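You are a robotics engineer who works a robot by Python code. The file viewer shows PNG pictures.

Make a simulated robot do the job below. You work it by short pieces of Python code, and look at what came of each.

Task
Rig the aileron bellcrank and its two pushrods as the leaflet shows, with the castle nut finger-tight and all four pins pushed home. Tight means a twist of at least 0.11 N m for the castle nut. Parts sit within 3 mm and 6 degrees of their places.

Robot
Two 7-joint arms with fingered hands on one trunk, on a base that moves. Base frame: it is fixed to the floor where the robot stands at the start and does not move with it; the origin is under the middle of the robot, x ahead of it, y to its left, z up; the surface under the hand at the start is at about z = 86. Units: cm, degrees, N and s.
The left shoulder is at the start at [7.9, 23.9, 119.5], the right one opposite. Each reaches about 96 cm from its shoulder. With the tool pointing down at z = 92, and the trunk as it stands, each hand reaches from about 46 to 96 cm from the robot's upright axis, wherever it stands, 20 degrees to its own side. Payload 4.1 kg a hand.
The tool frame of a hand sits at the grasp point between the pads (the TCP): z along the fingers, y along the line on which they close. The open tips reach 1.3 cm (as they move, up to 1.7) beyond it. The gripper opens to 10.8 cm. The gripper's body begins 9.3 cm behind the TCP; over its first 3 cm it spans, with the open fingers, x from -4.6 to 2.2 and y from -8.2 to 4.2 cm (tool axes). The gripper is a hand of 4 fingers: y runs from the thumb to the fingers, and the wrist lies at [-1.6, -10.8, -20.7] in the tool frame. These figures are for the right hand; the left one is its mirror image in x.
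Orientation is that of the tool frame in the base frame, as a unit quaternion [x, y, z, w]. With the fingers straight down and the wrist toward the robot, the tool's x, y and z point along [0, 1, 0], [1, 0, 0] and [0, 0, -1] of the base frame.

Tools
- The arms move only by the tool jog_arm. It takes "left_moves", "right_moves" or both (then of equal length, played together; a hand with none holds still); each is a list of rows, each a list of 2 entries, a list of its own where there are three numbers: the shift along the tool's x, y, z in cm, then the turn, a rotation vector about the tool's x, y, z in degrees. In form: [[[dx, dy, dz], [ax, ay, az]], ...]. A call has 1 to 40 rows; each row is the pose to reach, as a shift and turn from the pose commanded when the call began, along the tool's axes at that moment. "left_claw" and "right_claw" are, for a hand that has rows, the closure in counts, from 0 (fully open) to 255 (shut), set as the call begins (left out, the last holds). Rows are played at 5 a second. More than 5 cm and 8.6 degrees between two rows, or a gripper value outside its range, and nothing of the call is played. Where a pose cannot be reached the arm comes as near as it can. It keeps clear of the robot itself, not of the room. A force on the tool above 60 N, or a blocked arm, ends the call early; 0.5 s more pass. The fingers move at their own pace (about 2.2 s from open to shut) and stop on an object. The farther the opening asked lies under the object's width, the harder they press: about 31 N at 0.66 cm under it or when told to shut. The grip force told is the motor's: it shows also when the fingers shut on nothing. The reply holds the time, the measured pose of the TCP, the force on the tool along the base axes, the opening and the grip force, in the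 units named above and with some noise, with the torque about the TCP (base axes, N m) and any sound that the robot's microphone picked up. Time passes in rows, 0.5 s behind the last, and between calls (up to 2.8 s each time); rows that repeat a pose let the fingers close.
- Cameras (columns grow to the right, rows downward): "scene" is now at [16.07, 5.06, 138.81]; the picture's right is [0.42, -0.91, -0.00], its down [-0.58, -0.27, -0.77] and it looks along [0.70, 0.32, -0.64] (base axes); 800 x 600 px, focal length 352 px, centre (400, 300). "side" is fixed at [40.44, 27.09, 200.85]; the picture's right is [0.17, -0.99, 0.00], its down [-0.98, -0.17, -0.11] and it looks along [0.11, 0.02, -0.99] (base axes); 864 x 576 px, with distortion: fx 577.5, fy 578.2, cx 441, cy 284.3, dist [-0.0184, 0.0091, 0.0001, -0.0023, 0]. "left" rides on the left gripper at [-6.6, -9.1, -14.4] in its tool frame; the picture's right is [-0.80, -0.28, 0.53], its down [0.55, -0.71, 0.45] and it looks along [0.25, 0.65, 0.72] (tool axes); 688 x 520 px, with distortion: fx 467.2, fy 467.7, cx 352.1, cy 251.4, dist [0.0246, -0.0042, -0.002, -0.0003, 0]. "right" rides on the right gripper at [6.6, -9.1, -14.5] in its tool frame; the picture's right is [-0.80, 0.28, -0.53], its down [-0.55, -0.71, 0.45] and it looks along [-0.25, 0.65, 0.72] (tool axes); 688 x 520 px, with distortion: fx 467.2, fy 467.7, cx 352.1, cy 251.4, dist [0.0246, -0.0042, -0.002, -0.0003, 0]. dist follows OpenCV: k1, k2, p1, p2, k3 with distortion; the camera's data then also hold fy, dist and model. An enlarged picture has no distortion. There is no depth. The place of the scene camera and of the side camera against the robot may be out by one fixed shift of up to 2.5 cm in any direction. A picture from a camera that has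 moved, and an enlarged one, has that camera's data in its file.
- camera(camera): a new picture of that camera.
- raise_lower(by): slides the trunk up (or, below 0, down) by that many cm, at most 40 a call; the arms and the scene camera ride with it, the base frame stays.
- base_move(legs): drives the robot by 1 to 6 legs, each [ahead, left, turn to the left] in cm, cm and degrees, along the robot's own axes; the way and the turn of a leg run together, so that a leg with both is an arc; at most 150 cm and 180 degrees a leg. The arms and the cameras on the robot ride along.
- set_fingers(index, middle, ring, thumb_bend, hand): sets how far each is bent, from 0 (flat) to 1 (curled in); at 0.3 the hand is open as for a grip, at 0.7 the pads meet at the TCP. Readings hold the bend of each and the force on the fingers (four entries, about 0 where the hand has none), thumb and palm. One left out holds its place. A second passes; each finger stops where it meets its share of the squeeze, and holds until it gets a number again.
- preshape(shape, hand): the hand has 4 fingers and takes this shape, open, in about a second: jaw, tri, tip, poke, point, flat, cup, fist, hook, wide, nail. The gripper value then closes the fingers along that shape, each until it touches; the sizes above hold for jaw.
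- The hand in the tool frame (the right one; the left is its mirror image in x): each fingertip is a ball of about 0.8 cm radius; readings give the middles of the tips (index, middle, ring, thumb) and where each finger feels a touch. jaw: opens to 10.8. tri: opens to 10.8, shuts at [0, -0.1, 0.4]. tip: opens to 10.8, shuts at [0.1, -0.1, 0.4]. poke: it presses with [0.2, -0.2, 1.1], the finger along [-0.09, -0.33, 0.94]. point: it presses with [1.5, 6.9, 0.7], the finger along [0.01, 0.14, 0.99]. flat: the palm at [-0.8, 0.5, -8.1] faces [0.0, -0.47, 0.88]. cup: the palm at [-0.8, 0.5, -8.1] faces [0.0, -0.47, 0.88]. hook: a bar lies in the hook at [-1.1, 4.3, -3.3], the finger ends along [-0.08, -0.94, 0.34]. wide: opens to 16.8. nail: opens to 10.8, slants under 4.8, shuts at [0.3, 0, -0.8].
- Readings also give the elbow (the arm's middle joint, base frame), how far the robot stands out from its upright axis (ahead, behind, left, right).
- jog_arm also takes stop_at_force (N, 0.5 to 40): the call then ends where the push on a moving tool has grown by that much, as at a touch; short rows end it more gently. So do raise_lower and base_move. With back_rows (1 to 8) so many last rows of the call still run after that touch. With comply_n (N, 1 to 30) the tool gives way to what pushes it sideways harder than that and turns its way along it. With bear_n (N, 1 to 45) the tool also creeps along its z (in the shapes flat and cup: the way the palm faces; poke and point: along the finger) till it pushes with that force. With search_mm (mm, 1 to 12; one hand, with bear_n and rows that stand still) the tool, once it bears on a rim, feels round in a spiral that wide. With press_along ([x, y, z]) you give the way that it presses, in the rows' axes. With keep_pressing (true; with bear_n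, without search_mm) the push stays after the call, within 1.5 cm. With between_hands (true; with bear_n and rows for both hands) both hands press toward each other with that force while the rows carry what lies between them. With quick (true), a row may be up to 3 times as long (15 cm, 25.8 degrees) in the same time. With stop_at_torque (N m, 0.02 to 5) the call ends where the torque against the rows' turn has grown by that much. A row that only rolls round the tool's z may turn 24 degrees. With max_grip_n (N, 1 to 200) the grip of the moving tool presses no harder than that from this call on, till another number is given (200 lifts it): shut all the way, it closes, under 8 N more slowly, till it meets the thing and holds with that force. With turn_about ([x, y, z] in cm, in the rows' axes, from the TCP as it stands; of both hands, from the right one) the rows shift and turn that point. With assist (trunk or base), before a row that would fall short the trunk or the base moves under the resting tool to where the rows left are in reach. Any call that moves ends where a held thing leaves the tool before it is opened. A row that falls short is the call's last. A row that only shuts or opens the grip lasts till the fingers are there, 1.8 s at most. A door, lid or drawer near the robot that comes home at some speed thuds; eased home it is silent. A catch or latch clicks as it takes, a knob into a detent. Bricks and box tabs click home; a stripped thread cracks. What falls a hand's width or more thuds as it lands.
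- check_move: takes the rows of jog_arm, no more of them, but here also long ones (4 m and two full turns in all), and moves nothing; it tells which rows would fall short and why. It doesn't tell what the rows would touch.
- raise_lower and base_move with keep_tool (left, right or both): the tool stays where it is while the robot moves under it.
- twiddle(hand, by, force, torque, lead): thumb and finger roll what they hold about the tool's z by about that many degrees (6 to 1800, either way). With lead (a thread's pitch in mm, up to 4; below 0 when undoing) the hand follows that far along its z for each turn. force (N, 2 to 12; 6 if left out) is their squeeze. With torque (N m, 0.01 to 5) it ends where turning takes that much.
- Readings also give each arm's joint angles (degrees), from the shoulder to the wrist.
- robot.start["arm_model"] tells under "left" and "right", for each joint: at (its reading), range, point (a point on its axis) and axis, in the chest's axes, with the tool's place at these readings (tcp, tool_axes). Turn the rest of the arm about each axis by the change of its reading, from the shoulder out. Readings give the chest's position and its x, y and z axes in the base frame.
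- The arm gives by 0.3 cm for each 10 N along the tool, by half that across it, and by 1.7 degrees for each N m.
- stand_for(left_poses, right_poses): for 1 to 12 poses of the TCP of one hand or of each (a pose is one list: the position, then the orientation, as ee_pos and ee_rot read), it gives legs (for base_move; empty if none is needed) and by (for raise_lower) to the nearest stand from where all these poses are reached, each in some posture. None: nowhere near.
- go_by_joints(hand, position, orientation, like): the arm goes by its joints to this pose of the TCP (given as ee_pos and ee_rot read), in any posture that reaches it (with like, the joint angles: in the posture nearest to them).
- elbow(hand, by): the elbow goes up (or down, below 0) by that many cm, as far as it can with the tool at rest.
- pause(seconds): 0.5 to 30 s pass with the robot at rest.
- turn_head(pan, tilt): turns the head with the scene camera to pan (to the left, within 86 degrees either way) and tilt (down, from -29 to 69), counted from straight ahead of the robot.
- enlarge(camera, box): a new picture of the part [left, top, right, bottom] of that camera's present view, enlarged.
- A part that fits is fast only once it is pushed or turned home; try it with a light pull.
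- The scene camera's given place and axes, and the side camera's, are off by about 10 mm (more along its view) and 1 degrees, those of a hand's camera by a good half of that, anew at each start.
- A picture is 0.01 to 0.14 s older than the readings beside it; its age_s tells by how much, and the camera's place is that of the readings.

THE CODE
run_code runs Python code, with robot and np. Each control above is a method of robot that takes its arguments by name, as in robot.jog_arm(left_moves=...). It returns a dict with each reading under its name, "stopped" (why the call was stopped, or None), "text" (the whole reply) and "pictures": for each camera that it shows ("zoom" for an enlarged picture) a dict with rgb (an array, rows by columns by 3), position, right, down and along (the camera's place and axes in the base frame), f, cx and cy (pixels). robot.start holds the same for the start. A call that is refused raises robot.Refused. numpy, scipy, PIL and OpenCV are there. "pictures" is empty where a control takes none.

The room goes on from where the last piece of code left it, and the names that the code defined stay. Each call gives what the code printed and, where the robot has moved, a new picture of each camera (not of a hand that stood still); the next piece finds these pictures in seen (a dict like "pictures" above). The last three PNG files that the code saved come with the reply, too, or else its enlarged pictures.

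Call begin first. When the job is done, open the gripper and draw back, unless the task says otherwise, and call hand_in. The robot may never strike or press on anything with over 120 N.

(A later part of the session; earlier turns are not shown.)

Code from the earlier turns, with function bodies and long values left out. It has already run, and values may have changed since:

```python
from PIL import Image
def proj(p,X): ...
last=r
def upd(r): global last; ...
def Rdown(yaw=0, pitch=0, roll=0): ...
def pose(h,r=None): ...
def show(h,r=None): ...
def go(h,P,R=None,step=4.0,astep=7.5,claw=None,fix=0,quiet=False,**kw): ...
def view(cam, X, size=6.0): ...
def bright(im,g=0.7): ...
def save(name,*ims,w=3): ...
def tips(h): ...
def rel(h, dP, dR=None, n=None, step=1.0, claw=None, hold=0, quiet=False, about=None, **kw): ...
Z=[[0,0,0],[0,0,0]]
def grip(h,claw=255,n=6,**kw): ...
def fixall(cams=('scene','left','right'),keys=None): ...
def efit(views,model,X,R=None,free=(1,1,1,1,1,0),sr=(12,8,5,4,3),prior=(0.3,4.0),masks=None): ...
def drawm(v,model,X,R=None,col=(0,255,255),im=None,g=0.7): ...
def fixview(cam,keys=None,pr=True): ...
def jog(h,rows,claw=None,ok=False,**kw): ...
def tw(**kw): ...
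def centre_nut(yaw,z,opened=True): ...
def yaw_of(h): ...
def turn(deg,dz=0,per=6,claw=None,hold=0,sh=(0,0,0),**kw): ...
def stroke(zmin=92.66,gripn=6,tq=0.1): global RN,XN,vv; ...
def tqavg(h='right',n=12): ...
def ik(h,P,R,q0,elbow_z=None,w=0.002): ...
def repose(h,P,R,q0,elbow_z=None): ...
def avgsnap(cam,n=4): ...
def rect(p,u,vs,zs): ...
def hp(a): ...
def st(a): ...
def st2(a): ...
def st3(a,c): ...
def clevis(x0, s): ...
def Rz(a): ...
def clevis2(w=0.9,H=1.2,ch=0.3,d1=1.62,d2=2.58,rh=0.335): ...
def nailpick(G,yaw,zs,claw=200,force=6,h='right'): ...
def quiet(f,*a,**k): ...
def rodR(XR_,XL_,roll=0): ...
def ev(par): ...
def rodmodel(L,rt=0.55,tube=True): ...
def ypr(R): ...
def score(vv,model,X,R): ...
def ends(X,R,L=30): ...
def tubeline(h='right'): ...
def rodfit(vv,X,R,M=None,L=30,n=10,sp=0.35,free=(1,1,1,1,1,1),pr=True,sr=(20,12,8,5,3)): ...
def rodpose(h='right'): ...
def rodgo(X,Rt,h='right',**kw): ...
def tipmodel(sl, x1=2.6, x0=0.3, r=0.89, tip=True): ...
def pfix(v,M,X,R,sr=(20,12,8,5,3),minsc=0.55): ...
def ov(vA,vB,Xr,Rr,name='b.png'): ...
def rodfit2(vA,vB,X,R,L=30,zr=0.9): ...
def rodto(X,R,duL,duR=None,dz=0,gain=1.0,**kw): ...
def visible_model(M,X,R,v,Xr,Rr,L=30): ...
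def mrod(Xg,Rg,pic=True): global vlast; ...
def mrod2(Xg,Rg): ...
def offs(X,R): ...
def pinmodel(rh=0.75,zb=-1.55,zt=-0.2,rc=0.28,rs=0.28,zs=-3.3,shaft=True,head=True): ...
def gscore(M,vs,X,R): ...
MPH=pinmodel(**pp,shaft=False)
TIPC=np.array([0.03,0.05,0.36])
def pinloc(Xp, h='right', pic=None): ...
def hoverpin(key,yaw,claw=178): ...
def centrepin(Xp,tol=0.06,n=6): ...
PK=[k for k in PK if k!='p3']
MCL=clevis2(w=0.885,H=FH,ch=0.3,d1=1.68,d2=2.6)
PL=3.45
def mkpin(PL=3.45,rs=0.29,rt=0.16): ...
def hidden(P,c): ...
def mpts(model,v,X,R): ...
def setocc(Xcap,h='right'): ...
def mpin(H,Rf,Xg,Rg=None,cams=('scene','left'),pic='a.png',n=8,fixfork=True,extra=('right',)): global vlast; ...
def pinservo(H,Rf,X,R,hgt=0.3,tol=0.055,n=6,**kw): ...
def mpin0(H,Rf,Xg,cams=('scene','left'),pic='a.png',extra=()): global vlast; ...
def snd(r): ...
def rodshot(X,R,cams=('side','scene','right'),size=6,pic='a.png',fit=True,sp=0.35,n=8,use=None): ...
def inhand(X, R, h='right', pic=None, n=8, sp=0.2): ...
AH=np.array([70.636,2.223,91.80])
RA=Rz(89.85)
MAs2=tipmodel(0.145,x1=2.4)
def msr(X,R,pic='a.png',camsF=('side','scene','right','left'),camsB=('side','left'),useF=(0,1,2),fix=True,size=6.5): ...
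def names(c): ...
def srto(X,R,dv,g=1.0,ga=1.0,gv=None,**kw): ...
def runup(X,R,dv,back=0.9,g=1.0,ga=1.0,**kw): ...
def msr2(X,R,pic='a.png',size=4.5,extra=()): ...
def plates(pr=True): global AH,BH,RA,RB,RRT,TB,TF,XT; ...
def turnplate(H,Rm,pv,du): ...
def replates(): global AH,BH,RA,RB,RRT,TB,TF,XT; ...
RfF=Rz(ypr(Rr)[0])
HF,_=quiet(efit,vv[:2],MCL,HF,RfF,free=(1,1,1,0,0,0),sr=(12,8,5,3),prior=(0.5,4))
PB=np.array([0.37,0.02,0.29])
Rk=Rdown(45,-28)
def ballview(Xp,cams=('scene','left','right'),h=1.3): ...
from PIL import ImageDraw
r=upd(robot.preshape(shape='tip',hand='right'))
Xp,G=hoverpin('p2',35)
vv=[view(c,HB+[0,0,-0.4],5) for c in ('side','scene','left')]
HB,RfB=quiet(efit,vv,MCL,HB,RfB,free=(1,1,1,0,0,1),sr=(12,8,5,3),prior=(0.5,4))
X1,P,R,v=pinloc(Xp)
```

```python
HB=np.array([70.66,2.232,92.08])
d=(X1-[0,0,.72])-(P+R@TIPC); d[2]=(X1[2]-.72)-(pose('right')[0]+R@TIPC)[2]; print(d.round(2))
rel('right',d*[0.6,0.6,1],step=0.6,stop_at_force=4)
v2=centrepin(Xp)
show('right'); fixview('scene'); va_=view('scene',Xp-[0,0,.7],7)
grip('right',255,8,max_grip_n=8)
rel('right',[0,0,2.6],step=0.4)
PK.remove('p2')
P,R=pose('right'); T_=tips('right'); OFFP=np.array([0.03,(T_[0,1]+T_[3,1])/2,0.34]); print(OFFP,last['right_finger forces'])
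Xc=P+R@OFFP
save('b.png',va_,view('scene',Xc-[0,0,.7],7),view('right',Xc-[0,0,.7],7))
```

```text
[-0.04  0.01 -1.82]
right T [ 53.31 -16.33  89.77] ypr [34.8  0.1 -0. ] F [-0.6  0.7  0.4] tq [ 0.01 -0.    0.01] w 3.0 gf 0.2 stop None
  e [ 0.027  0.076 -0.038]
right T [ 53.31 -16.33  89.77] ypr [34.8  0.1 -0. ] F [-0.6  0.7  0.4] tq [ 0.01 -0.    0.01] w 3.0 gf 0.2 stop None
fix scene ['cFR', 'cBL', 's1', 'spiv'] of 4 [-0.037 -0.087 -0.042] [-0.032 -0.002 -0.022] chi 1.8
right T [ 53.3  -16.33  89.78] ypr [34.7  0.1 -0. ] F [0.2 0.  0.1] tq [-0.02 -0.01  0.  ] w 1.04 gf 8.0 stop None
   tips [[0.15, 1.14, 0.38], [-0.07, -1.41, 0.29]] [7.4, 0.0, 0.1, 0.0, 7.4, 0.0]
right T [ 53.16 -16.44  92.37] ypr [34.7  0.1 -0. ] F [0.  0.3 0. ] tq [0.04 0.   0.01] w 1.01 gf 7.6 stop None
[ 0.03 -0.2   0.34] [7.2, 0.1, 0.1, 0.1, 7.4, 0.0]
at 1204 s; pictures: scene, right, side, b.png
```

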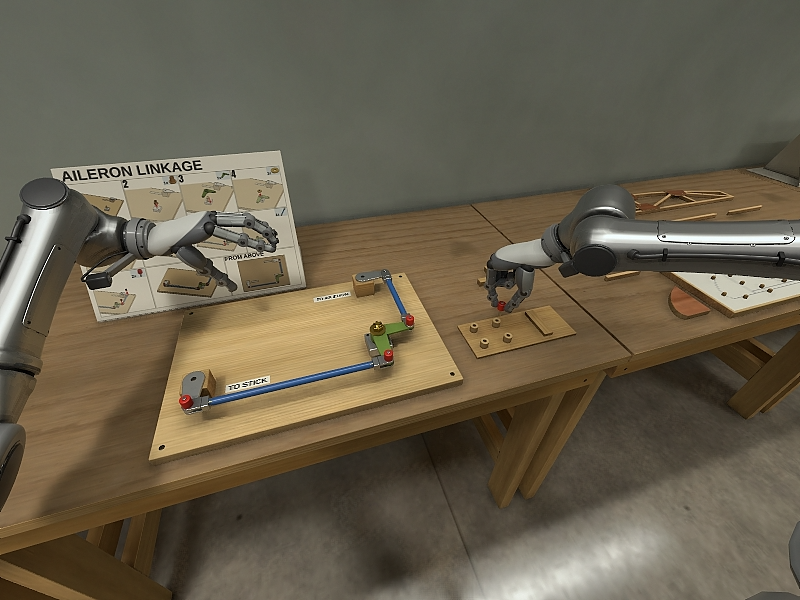

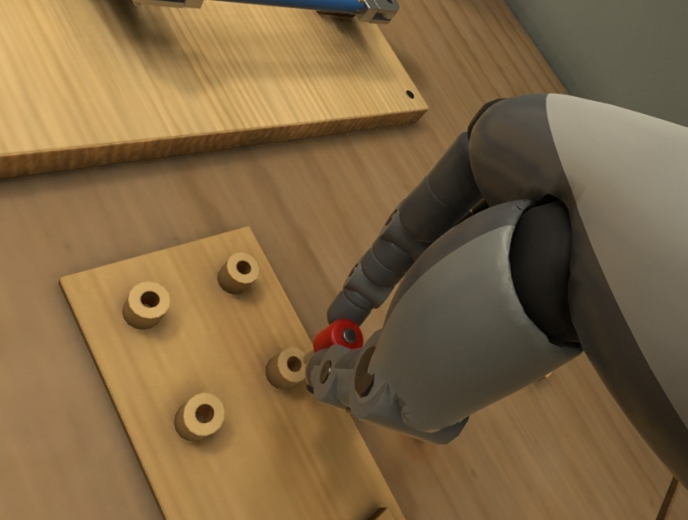

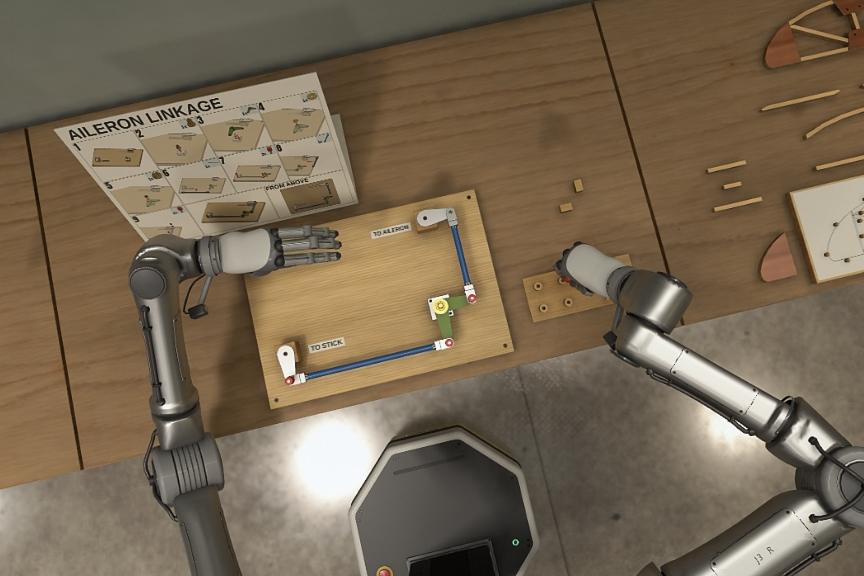

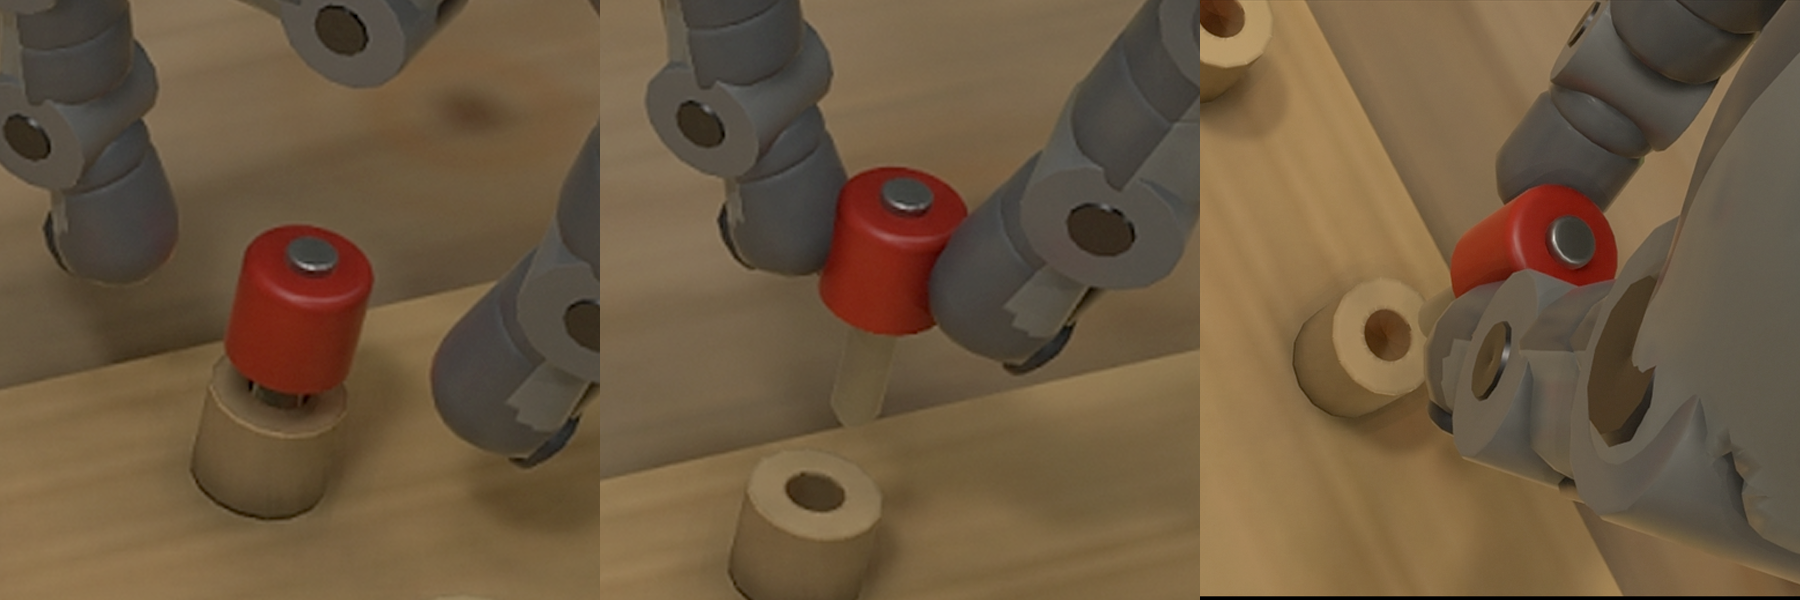

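```python
Rg=Rdown(35)
go('right',[P[0]+2,P[1]+1,96.5],Rg,step=1.0)
go('right',np.r_[HB[0]-1,HB[1]-3,97.6]-Rg@OFFP,Rg,step=1.3)
go('right',HB+[0,0,4.6]-Rg@OFFP,Rg,step=0.8,stop_at_force=3)
go('right',HB+[0,0,3.63]-Rg@OFFP,Rg,step=0.4,stop_at_force=3)
fixall(['scene','left'])
Xp,Rp_=mpin(HB,RfB,HB+[0,0,4.35])
```

```text
right T [ 55.13 -15.23  96.56] ypr [35.2  0.3  0.2] F [ 0.4  0.1 -0.3] tq [0.01 0.01 0.01] w 1.01 gf 7.9 stop None
right T [69.93 -0.78 98.  ] ypr [35.1 -0.4 -0.2] F [-0.4 -0.2  0. ] tq [ 0.03 -0.06  0.04] w 1.06 gf 8.7 stop None
right T [70.82  2.33 97.01] ypr [35.1 -0.1  0.1] F [ 0.   0.3 -1.1] tq [-0.02 -0.01  0.02] w 1.06 gf 8.4 stop None
right T [70.71  2.28 96.03] ypr [34.9 -0.1  0.1] F [-0.5  0.2 -0.9] tq [ 0.   -0.02 -0.01] w 1.06 gf 7.7 stop None
fix scene ['cFR', 'cBR', 'cBL', 'spiv'] of 4 [-0.062 -0.098 -0.035] [-0.017 -0.002 -0.014] chi 2.3
fix left ['s1'] of 1 [-0.03  -0.008  0.028] [-0.015  0.009 -0.014] chi 0.3
[(array([0.009, 0.017]), 0.91), (array([ 0.011, -0.026]), 0.78), (array([-0.054, -0.083]), 0.97)]
cap [0.142 0.083 4.413] tip [0.135 0.084 0.963] lean [ 0.1 -0. ] [1.   0.96 0.94]
at 1212 s; pictures: scene, right, side, a.png
```

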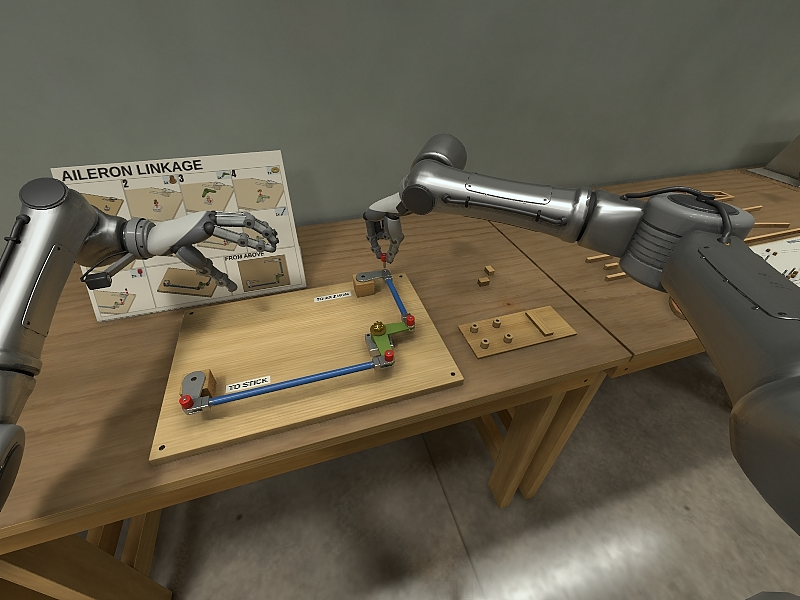

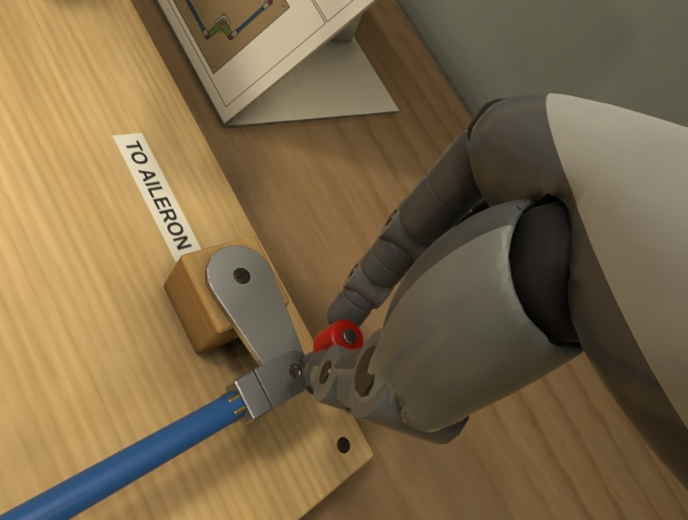

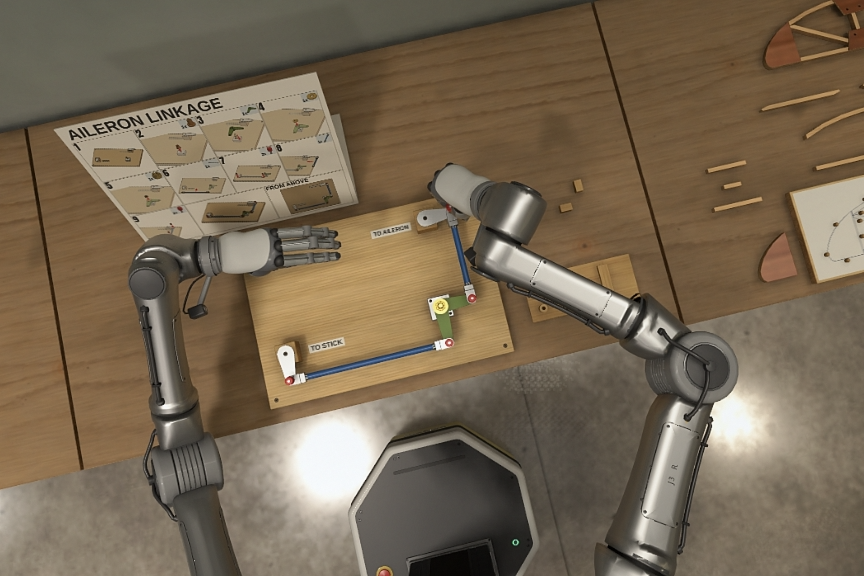

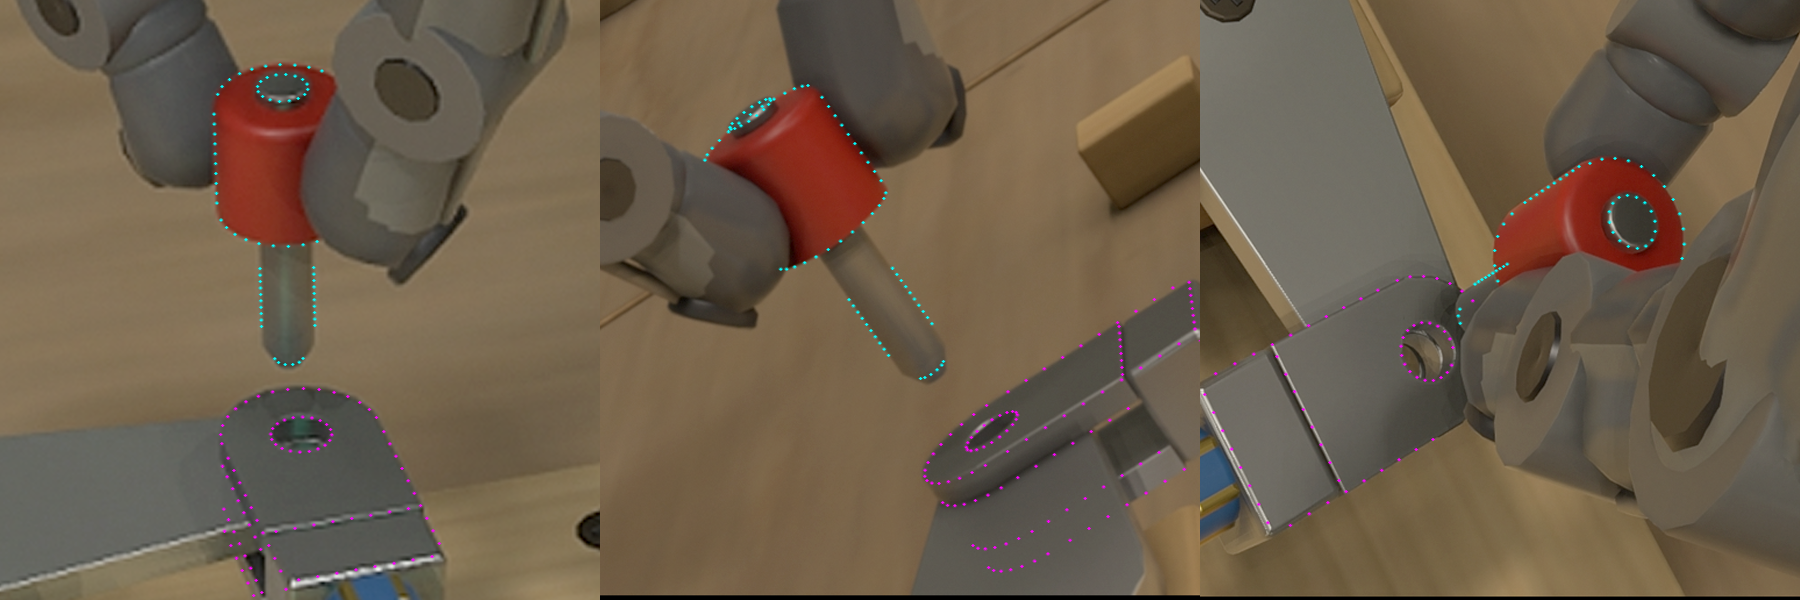

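```python
Xp,Rp_=pinservo(HB,RfB,Xp,Rp_,tol=0.065)
show('right')
```

```text
[(array([0.019, 0.016]), 0.89), (array([ 0.029, -0.065]), 0.77), (array([ 0.021, -0.036]), 0.93)]
cap [0.044 0.129 3.852] tip [0.071 0.116 0.402] lean [-0.5  0.2] [0.98 0.93 0.86]
[(array([0.017, 0.011]), 0.9), (array([ 0.021, -0.093]), 0.76), (array([-0.009, -0.114]), 0.88)]
cap [ 0.095 -0.007  3.78 ] tip [0.123 0.002 0.33 ] lean [-0.5 -0.2] [0.98 0.94 0.91]
[(array([0.039, 0.146]), 0.91), (array([-0.025,  0.099]), 0.77), (array([ 0.023, -0.019]), 0.86)]
cap [-0.026 -0.112  3.848] tip [-0.053 -0.087  0.399] lean [ 0.5 -0.4] [1.   0.95 0.96]
[(array([0.116, 0.123]), 0.86), (array([ 0.013, -0.108]), 0.76), (array([-0.001,  0.107]), 0.87)]
cap [-0.034 -0.067  3.838] tip [-0.017 -0.056  0.388] lean [-0.3 -0.2] [0.98 0.94 0.96]
right T [70.62  2.18 95.44] ypr [34.9 -0.1  0.1] F [-0.2  0.8 -0.4] tq [ 0.01  0.01 -0.01] w 1.06 gf 8.1 stop None
at 1215 s; pictures: scene, right, side, a.png
```

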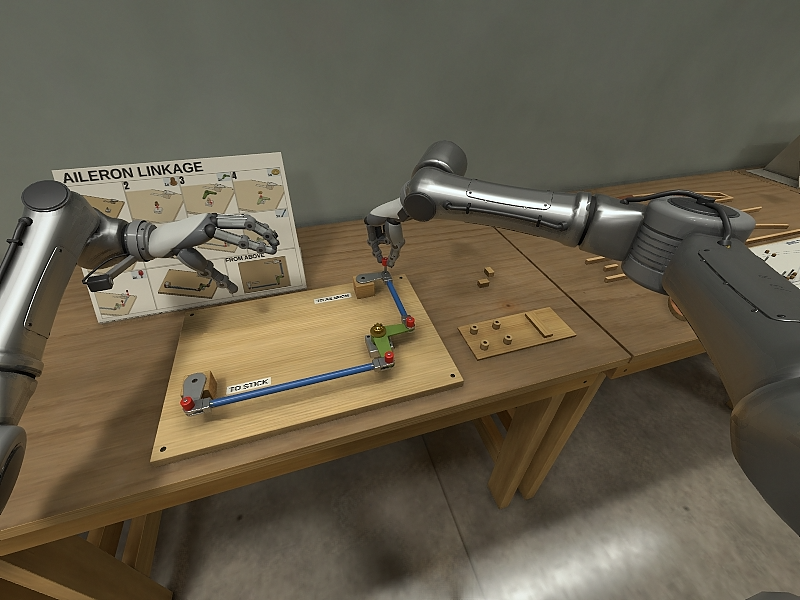

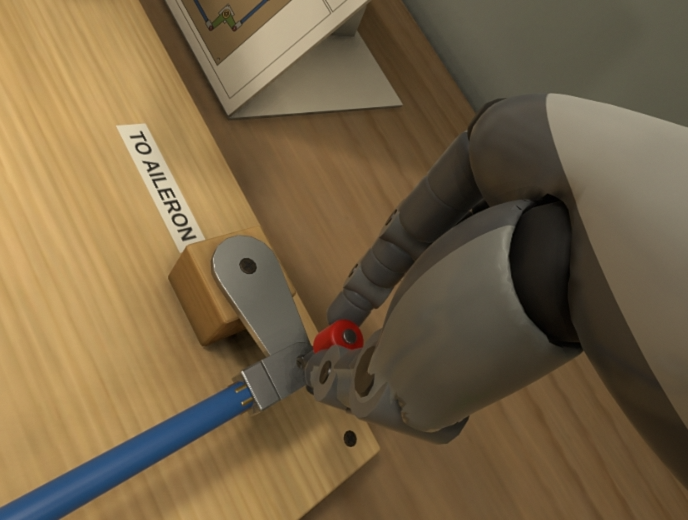

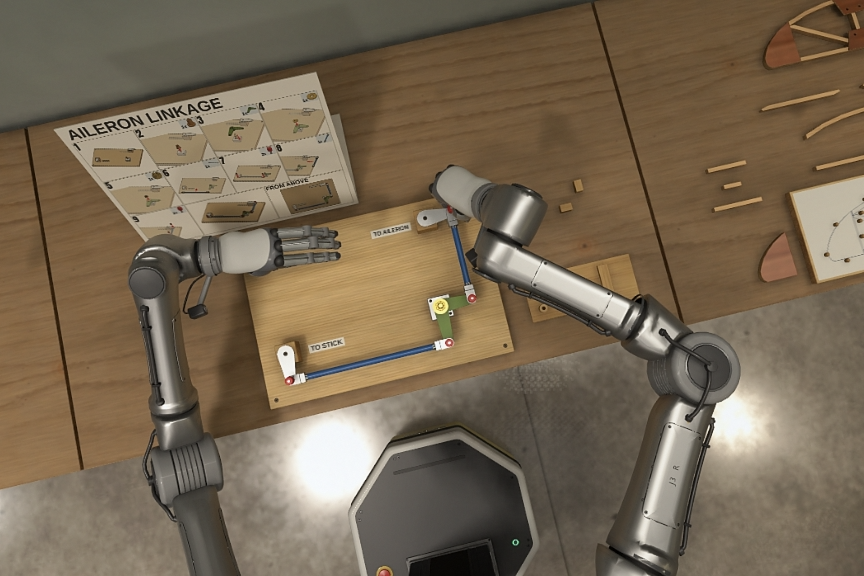

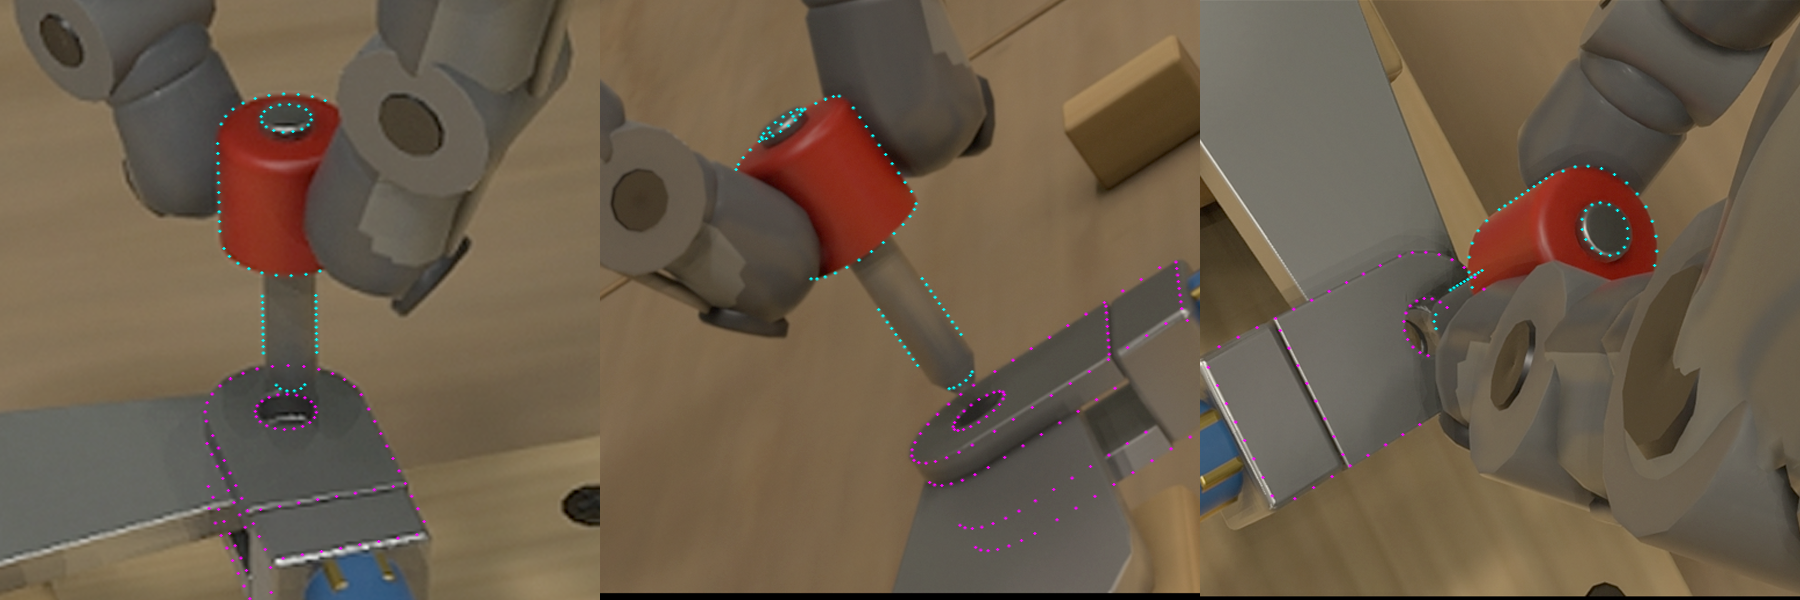

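```python
r=rel('right',[0,0.015,-0.25],n=2,stop_at_force=2.5)
Xp,Rp_=mpin(HB,RfB,Xp-[0,0,0.27],Rp_)
tip=Xp-Rp_[:,2]*PL-HB
if np.linalg.norm(tip[:2])<0.11:
    r=rel('right',[0,0,-0.42],n=3,stop_at_force=2.5)
    Xp,Rp_=mpin(HB,RfB,Xp-[0,0,0.42],Rp_)
    if not r['stopped'] and np.linalg.norm((Xp-HB)[:2])<0.13:
        r=rel('right',[0,0,-0.6],n=5,stop_at_force=2.5)
        Xp,Rp_=mpin(HB,RfB,Xp-[0,0,0.35],Rp_)
```

```text
right T [70.51  2.32 95.31] ypr [34.9 -0.1  0.1] F [-0.5 -0.4 -0.1] tq [-0.01  0.    0.01] w 1.06 gf 7.9 stop None
[(array([0.106, 0.118]), 0.87), (array([ 0.011, -0.066]), 0.75), (array([-0.004,  0.035]), 0.87)]
cap [0.036 0.09  3.525] tip [0.04  0.101 0.075] lean [-0.1 -0.2] [0.93 0.96 0.94]
right T [70.67  2.31 94.7 ] ypr [34.9 -0.1  0.1] F [ 0.1  1.  -0.5] tq [-0.03  0.    0.05] w 1.1 gf 8.2 stop None
[(array([0.111, 0.137]), 0.91), (array([ 0.02 , -0.038]), 0.74), (array([ 0.109, -0.1  ]), 0.99)]
cap [0.013 0.109 3.145] tip [ 0.004  0.034 -0.304] lean [0.2 1.2] [0.96 0.97 0.98]
right T [70.55  2.31 94.44] ypr [34.9 -0.1  0.1] F [0.  0.  0.6] tq [ 0.01 -0.    0.02] w 1.13 gf 8.5 stop stopped in row 5 (right hand): the force on the tool changed by as much as was asked; the commanded pose now lies on the row's line, as far along as the tool got
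[(array([0.121, 0.127]), 0.9), (array([ 0.009, -0.094]), 0.72), (array([ 0.085, -0.042]), 0.97)]
cap [0.018 0.065 2.89 ] tip [-0.012 -0.027 -0.559] lean [0.5 1.5] [0.95 0.97 0.91]
at 1218 s; pictures: scene, right, side, a.png
```

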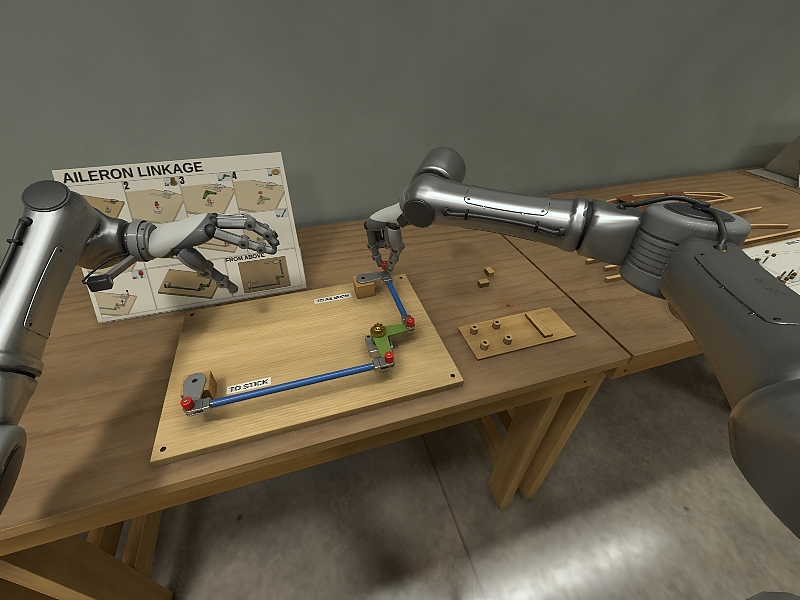

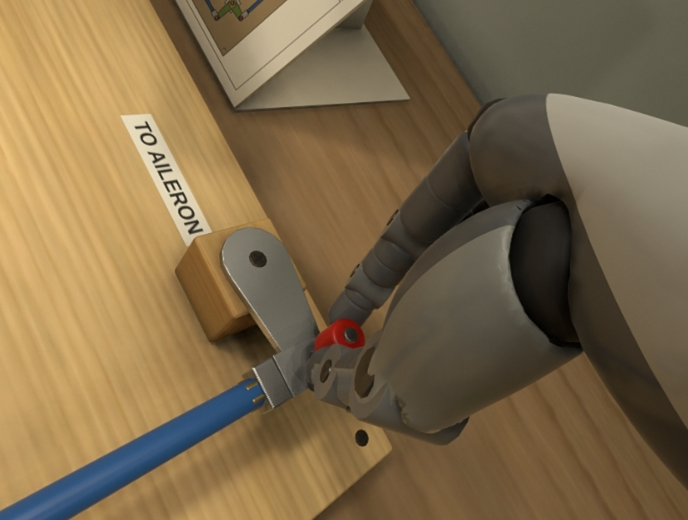

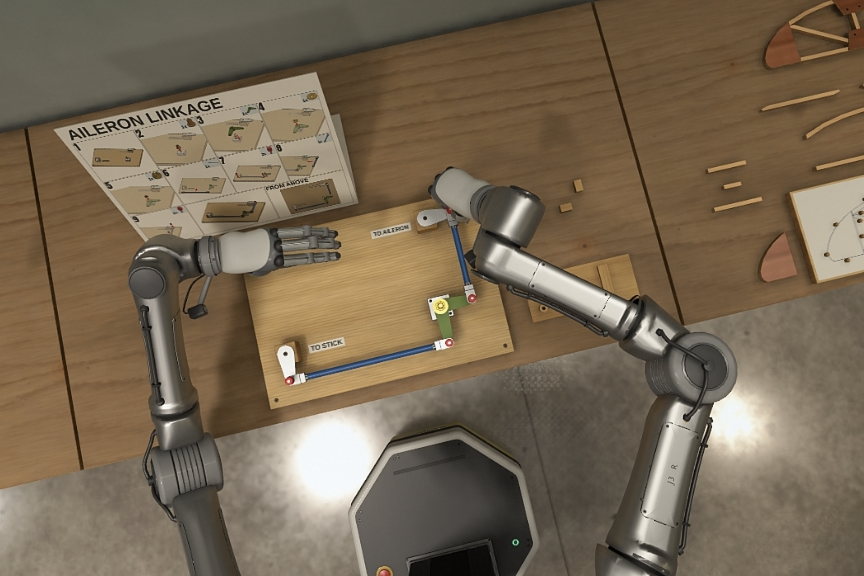

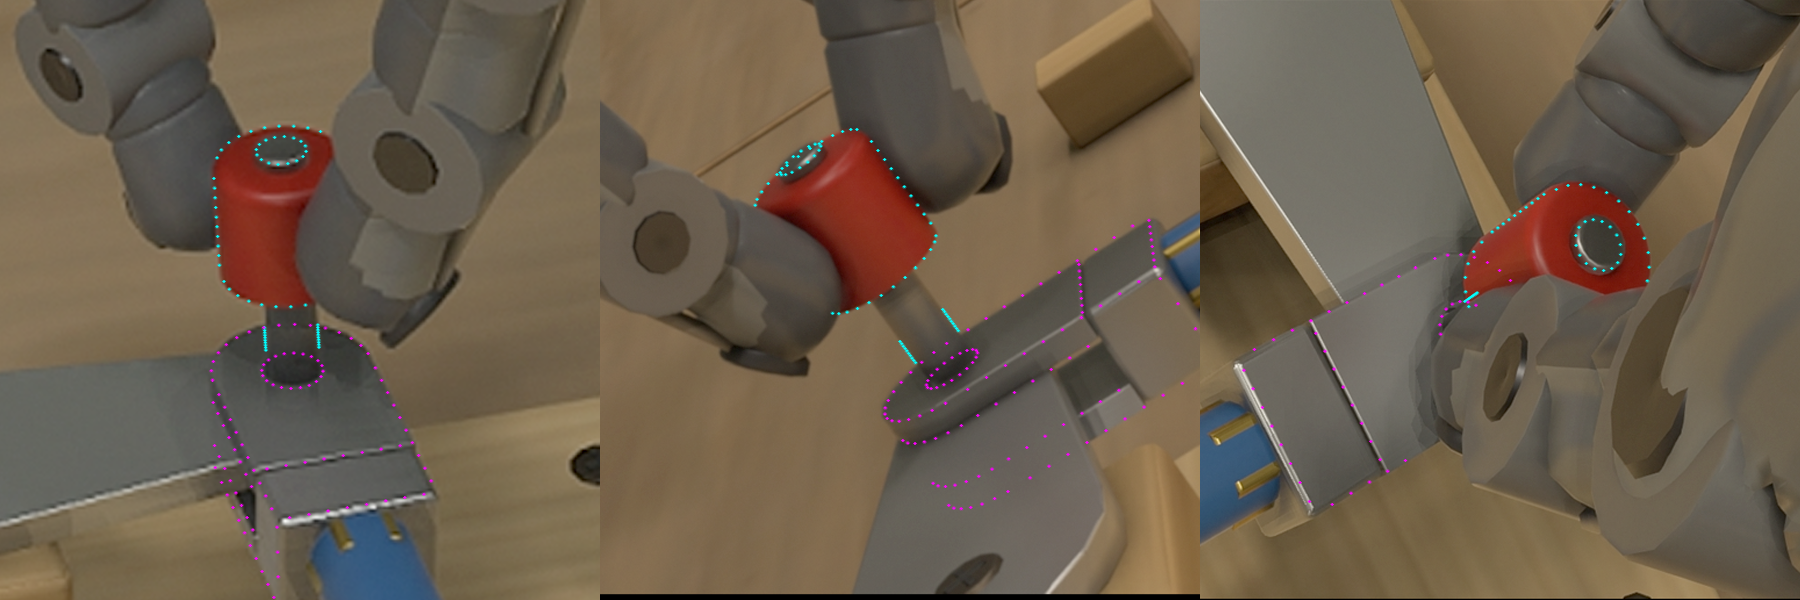

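```python
grip('right',255,4,max_grip_n=13)
r=rel('right',[0.0,-0.02,-1.25],n=9,stop_at_force=9)
fixall(['scene','left'])
Xp,Rp_=mpin0(HB,RfB,HB+[0,0,2.1],extra=('right',))
```

```text
right T [70.59  2.27 94.61] ypr [34.9 -0.2  0.1] F [0.7 0.  0.6] tq [ 0.01 -0.   -0.01] w 0.94 gf 13.0 stop None
   tips [[0.11, 1.08, 0.37], [0.05, -1.3, 0.36]] [11.7, 0.0, 0.0, 0.0, 11.4, 0.1]
right T [70.64  2.34 93.78] ypr [34.9 -0.1  0. ] F [ 0.2 -0.3  7.2] tq [-0.01  0.01 -0.01] w 0.93 gf 12.9 stop None
fix scene ['cFR', 'cBR', 'cBL', 'spiv'] of 4 [-0.044 -0.106 -0.037] [-0.011 -0.002 -0.012] chi 2.3
fix left ['s1', 'apiv'] of 2 [-0.037 -0.05   0.004] [-0.011  0.005 -0.025] chi 0.7
[(array([0.002, 0.   ]), 0.88), (array([-0.022, -0.047]), 0.74), (array([ 0.017, -0.049]), 0.87)] cap [0.015 0.122 2.163] gap 0.613 lean [0.3 2.4] [0.79 0.85 0.82]
at 1222 s; pictures: scene, right, side, a.png
```

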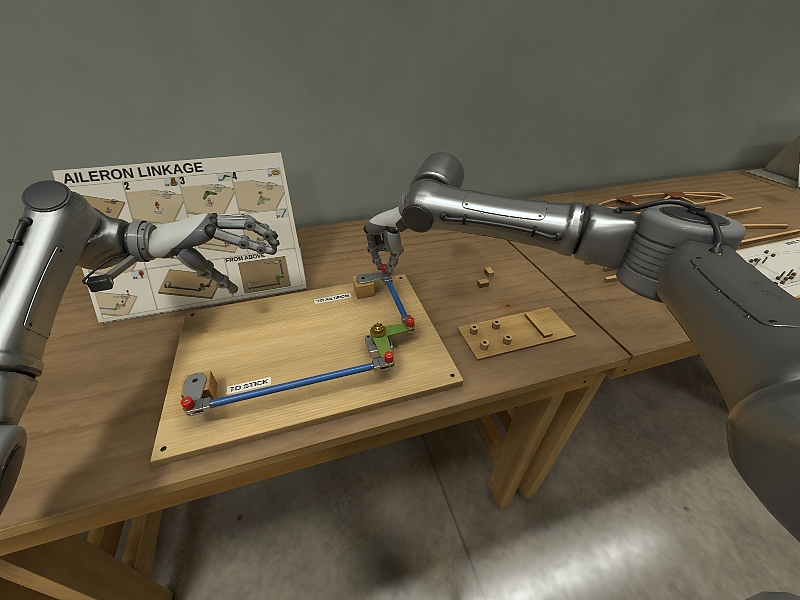

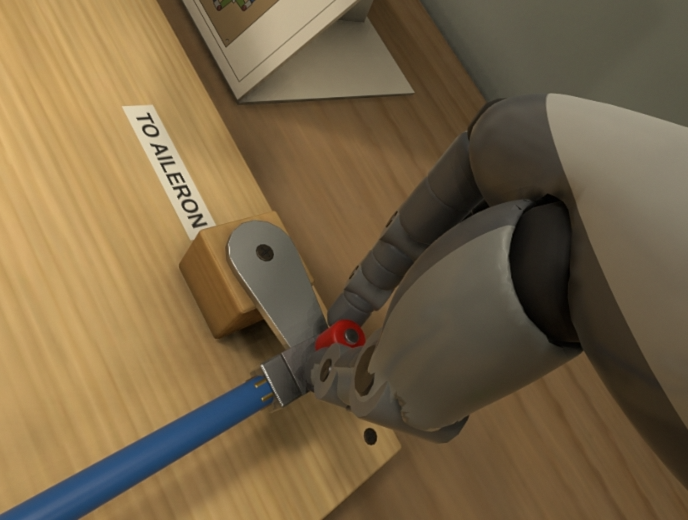

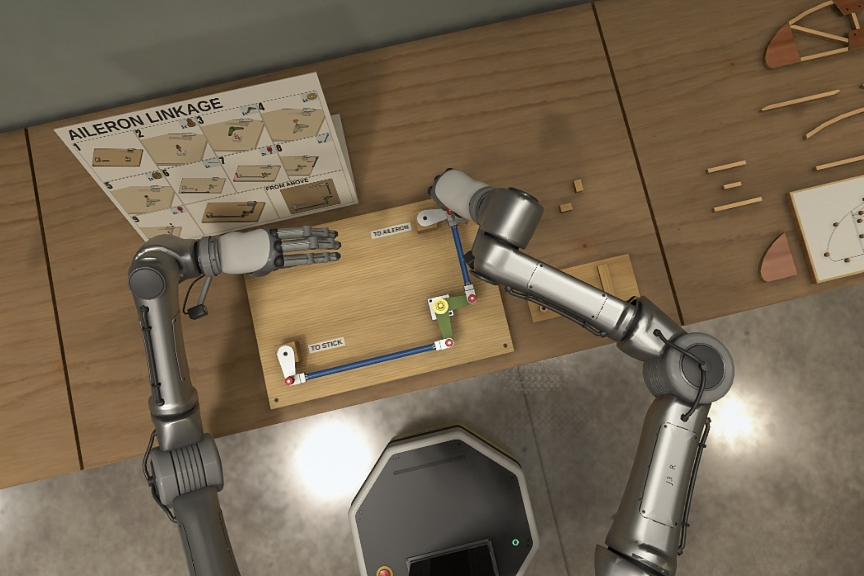

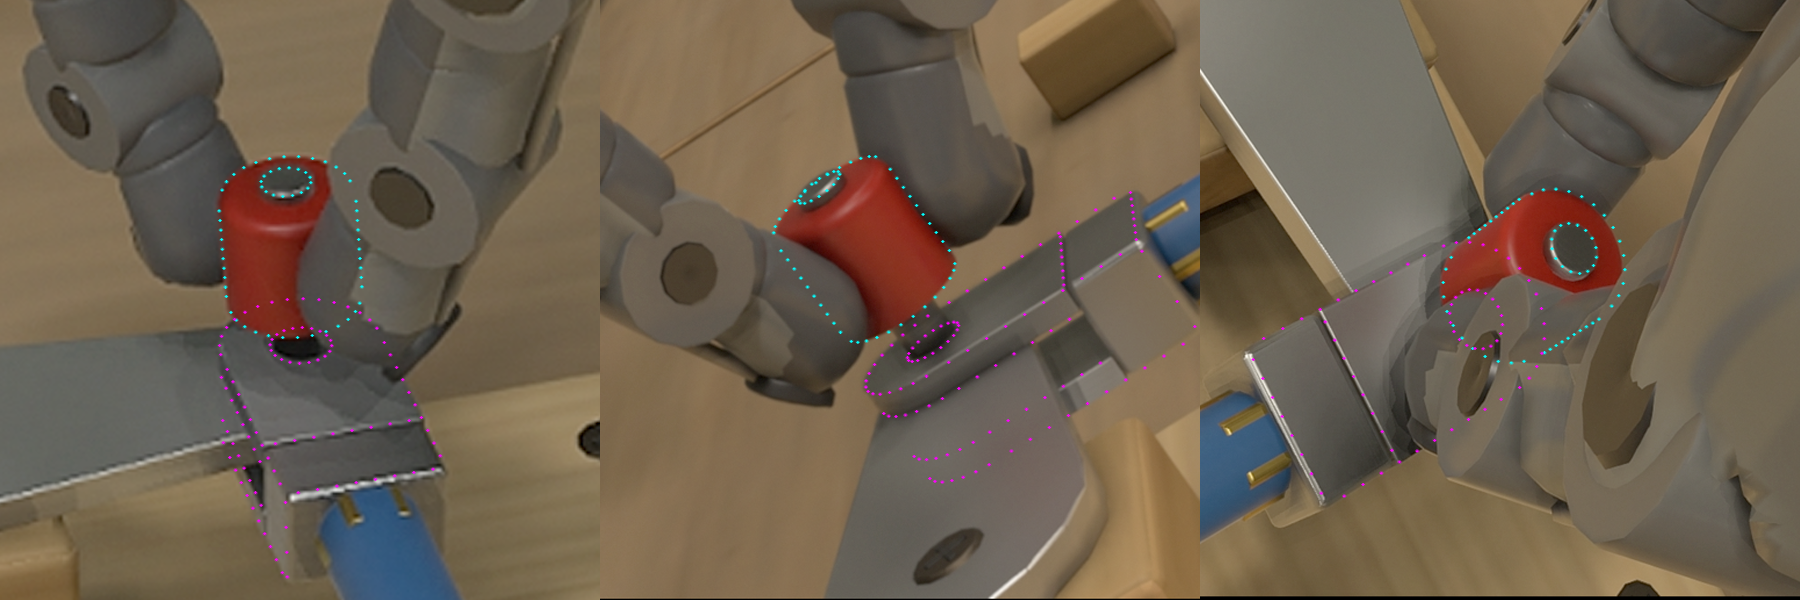

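```python
rel('right',[0,0,0.2],n=2)
grip('right',178,6)
rel('right',[0,0,5],step=1)
r=upd(robot.preshape(shape='poke',hand='right'))
jog('right',[Z]*6); print(tips('right')[0])
fixall(['scene','left'])
Rk=Rdown(40,-28)
Xp,Rp_=mpin0(HB,RfB,HB+[0,0,2.1])
go('right',Xp+[0,0,3.0]-Rk@PB,Rk,step=1.5,astep=5)
go('right',Xp+[0,0,1.3]-Rk@PB,Rk,step=0.5,astep=5,stop_at_force=3)
print(tips('right')[0]); fixall(['scene','left'])
ballview(Xp)
```

```text
right T [70.66  2.36 93.79] ypr [34.9  0.   0.1] F [-0.4 -0.6  4.4] tq [-0.01  0.08 -0.03] w 0.92 gf 12.9 stop None
right T [70.69  2.36 93.78] ypr [34.9  0.   0.1] F [-0.3 -0.1  0.4] tq [-0.03  0.01  0.01] w 3.31 gf 0.1 stop None
   tips [[0.04, 2.38, 0.45], [-0.18, -2.48, 0.26]] [0.0, 0.0, 0.1, 0.0, 0.1, 0.1]
right T [70.42  2.3  98.49] ypr [34.9  0.   0.1] F [ 0.1 -0.3  0.1] tq [ 0.02 -0.01  0.  ] w 3.31 gf 0.0 stop None
[ 0.37 -0.03  0.25]
fix scene ['cFR', 'cBR', 'cBL', 's1', 'spiv'] of 5 [-0.053 -0.099 -0.04 ] [-0.017 -0.001 -0.016] chi 2.3
fix left ['s1', 'apiv'] of 2 [-0.032 -0.036  0.004] [-0.009  0.006 -0.02 ] chi 0.4
[(array([ 0.009, -0.002]), 0.88), (array([-0.016, -0.049]), 0.74)] cap [0.014 0.021 2.12 ] gap 0.57 lean [0.4 0.6] [1.   0.97]
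right T [71.06  1.75 97.44] ypr [ 39.9 -28.   -0.2] F [-0.6  0.1 -0.1] tq [-0.02 -0.   -0.02] w 0.02 gf 0.2 stop None
right T [70.88  1.98 95.85] ypr [ 40.1 -27.9   0. ] F [-0.2  0.4 -0.9] tq [-0.01 -0.06  0.04] w 0.02 gf 0.0 stop None
[ 0.37 -0.03  0.25]
fix scene ['cFR', 'cBR', 'cBL', 'spiv'] of 4 [-0.03  -0.094 -0.039] [-0.021  0.01  -0.011] chi 1.8
fix left ['s1'] of 1 [-0.026 -0.004  0.017] [-0.009  0.007 -0.012] chi 0.2
at 1233 s; pictures: scene, right, side, a.png, b.png
```

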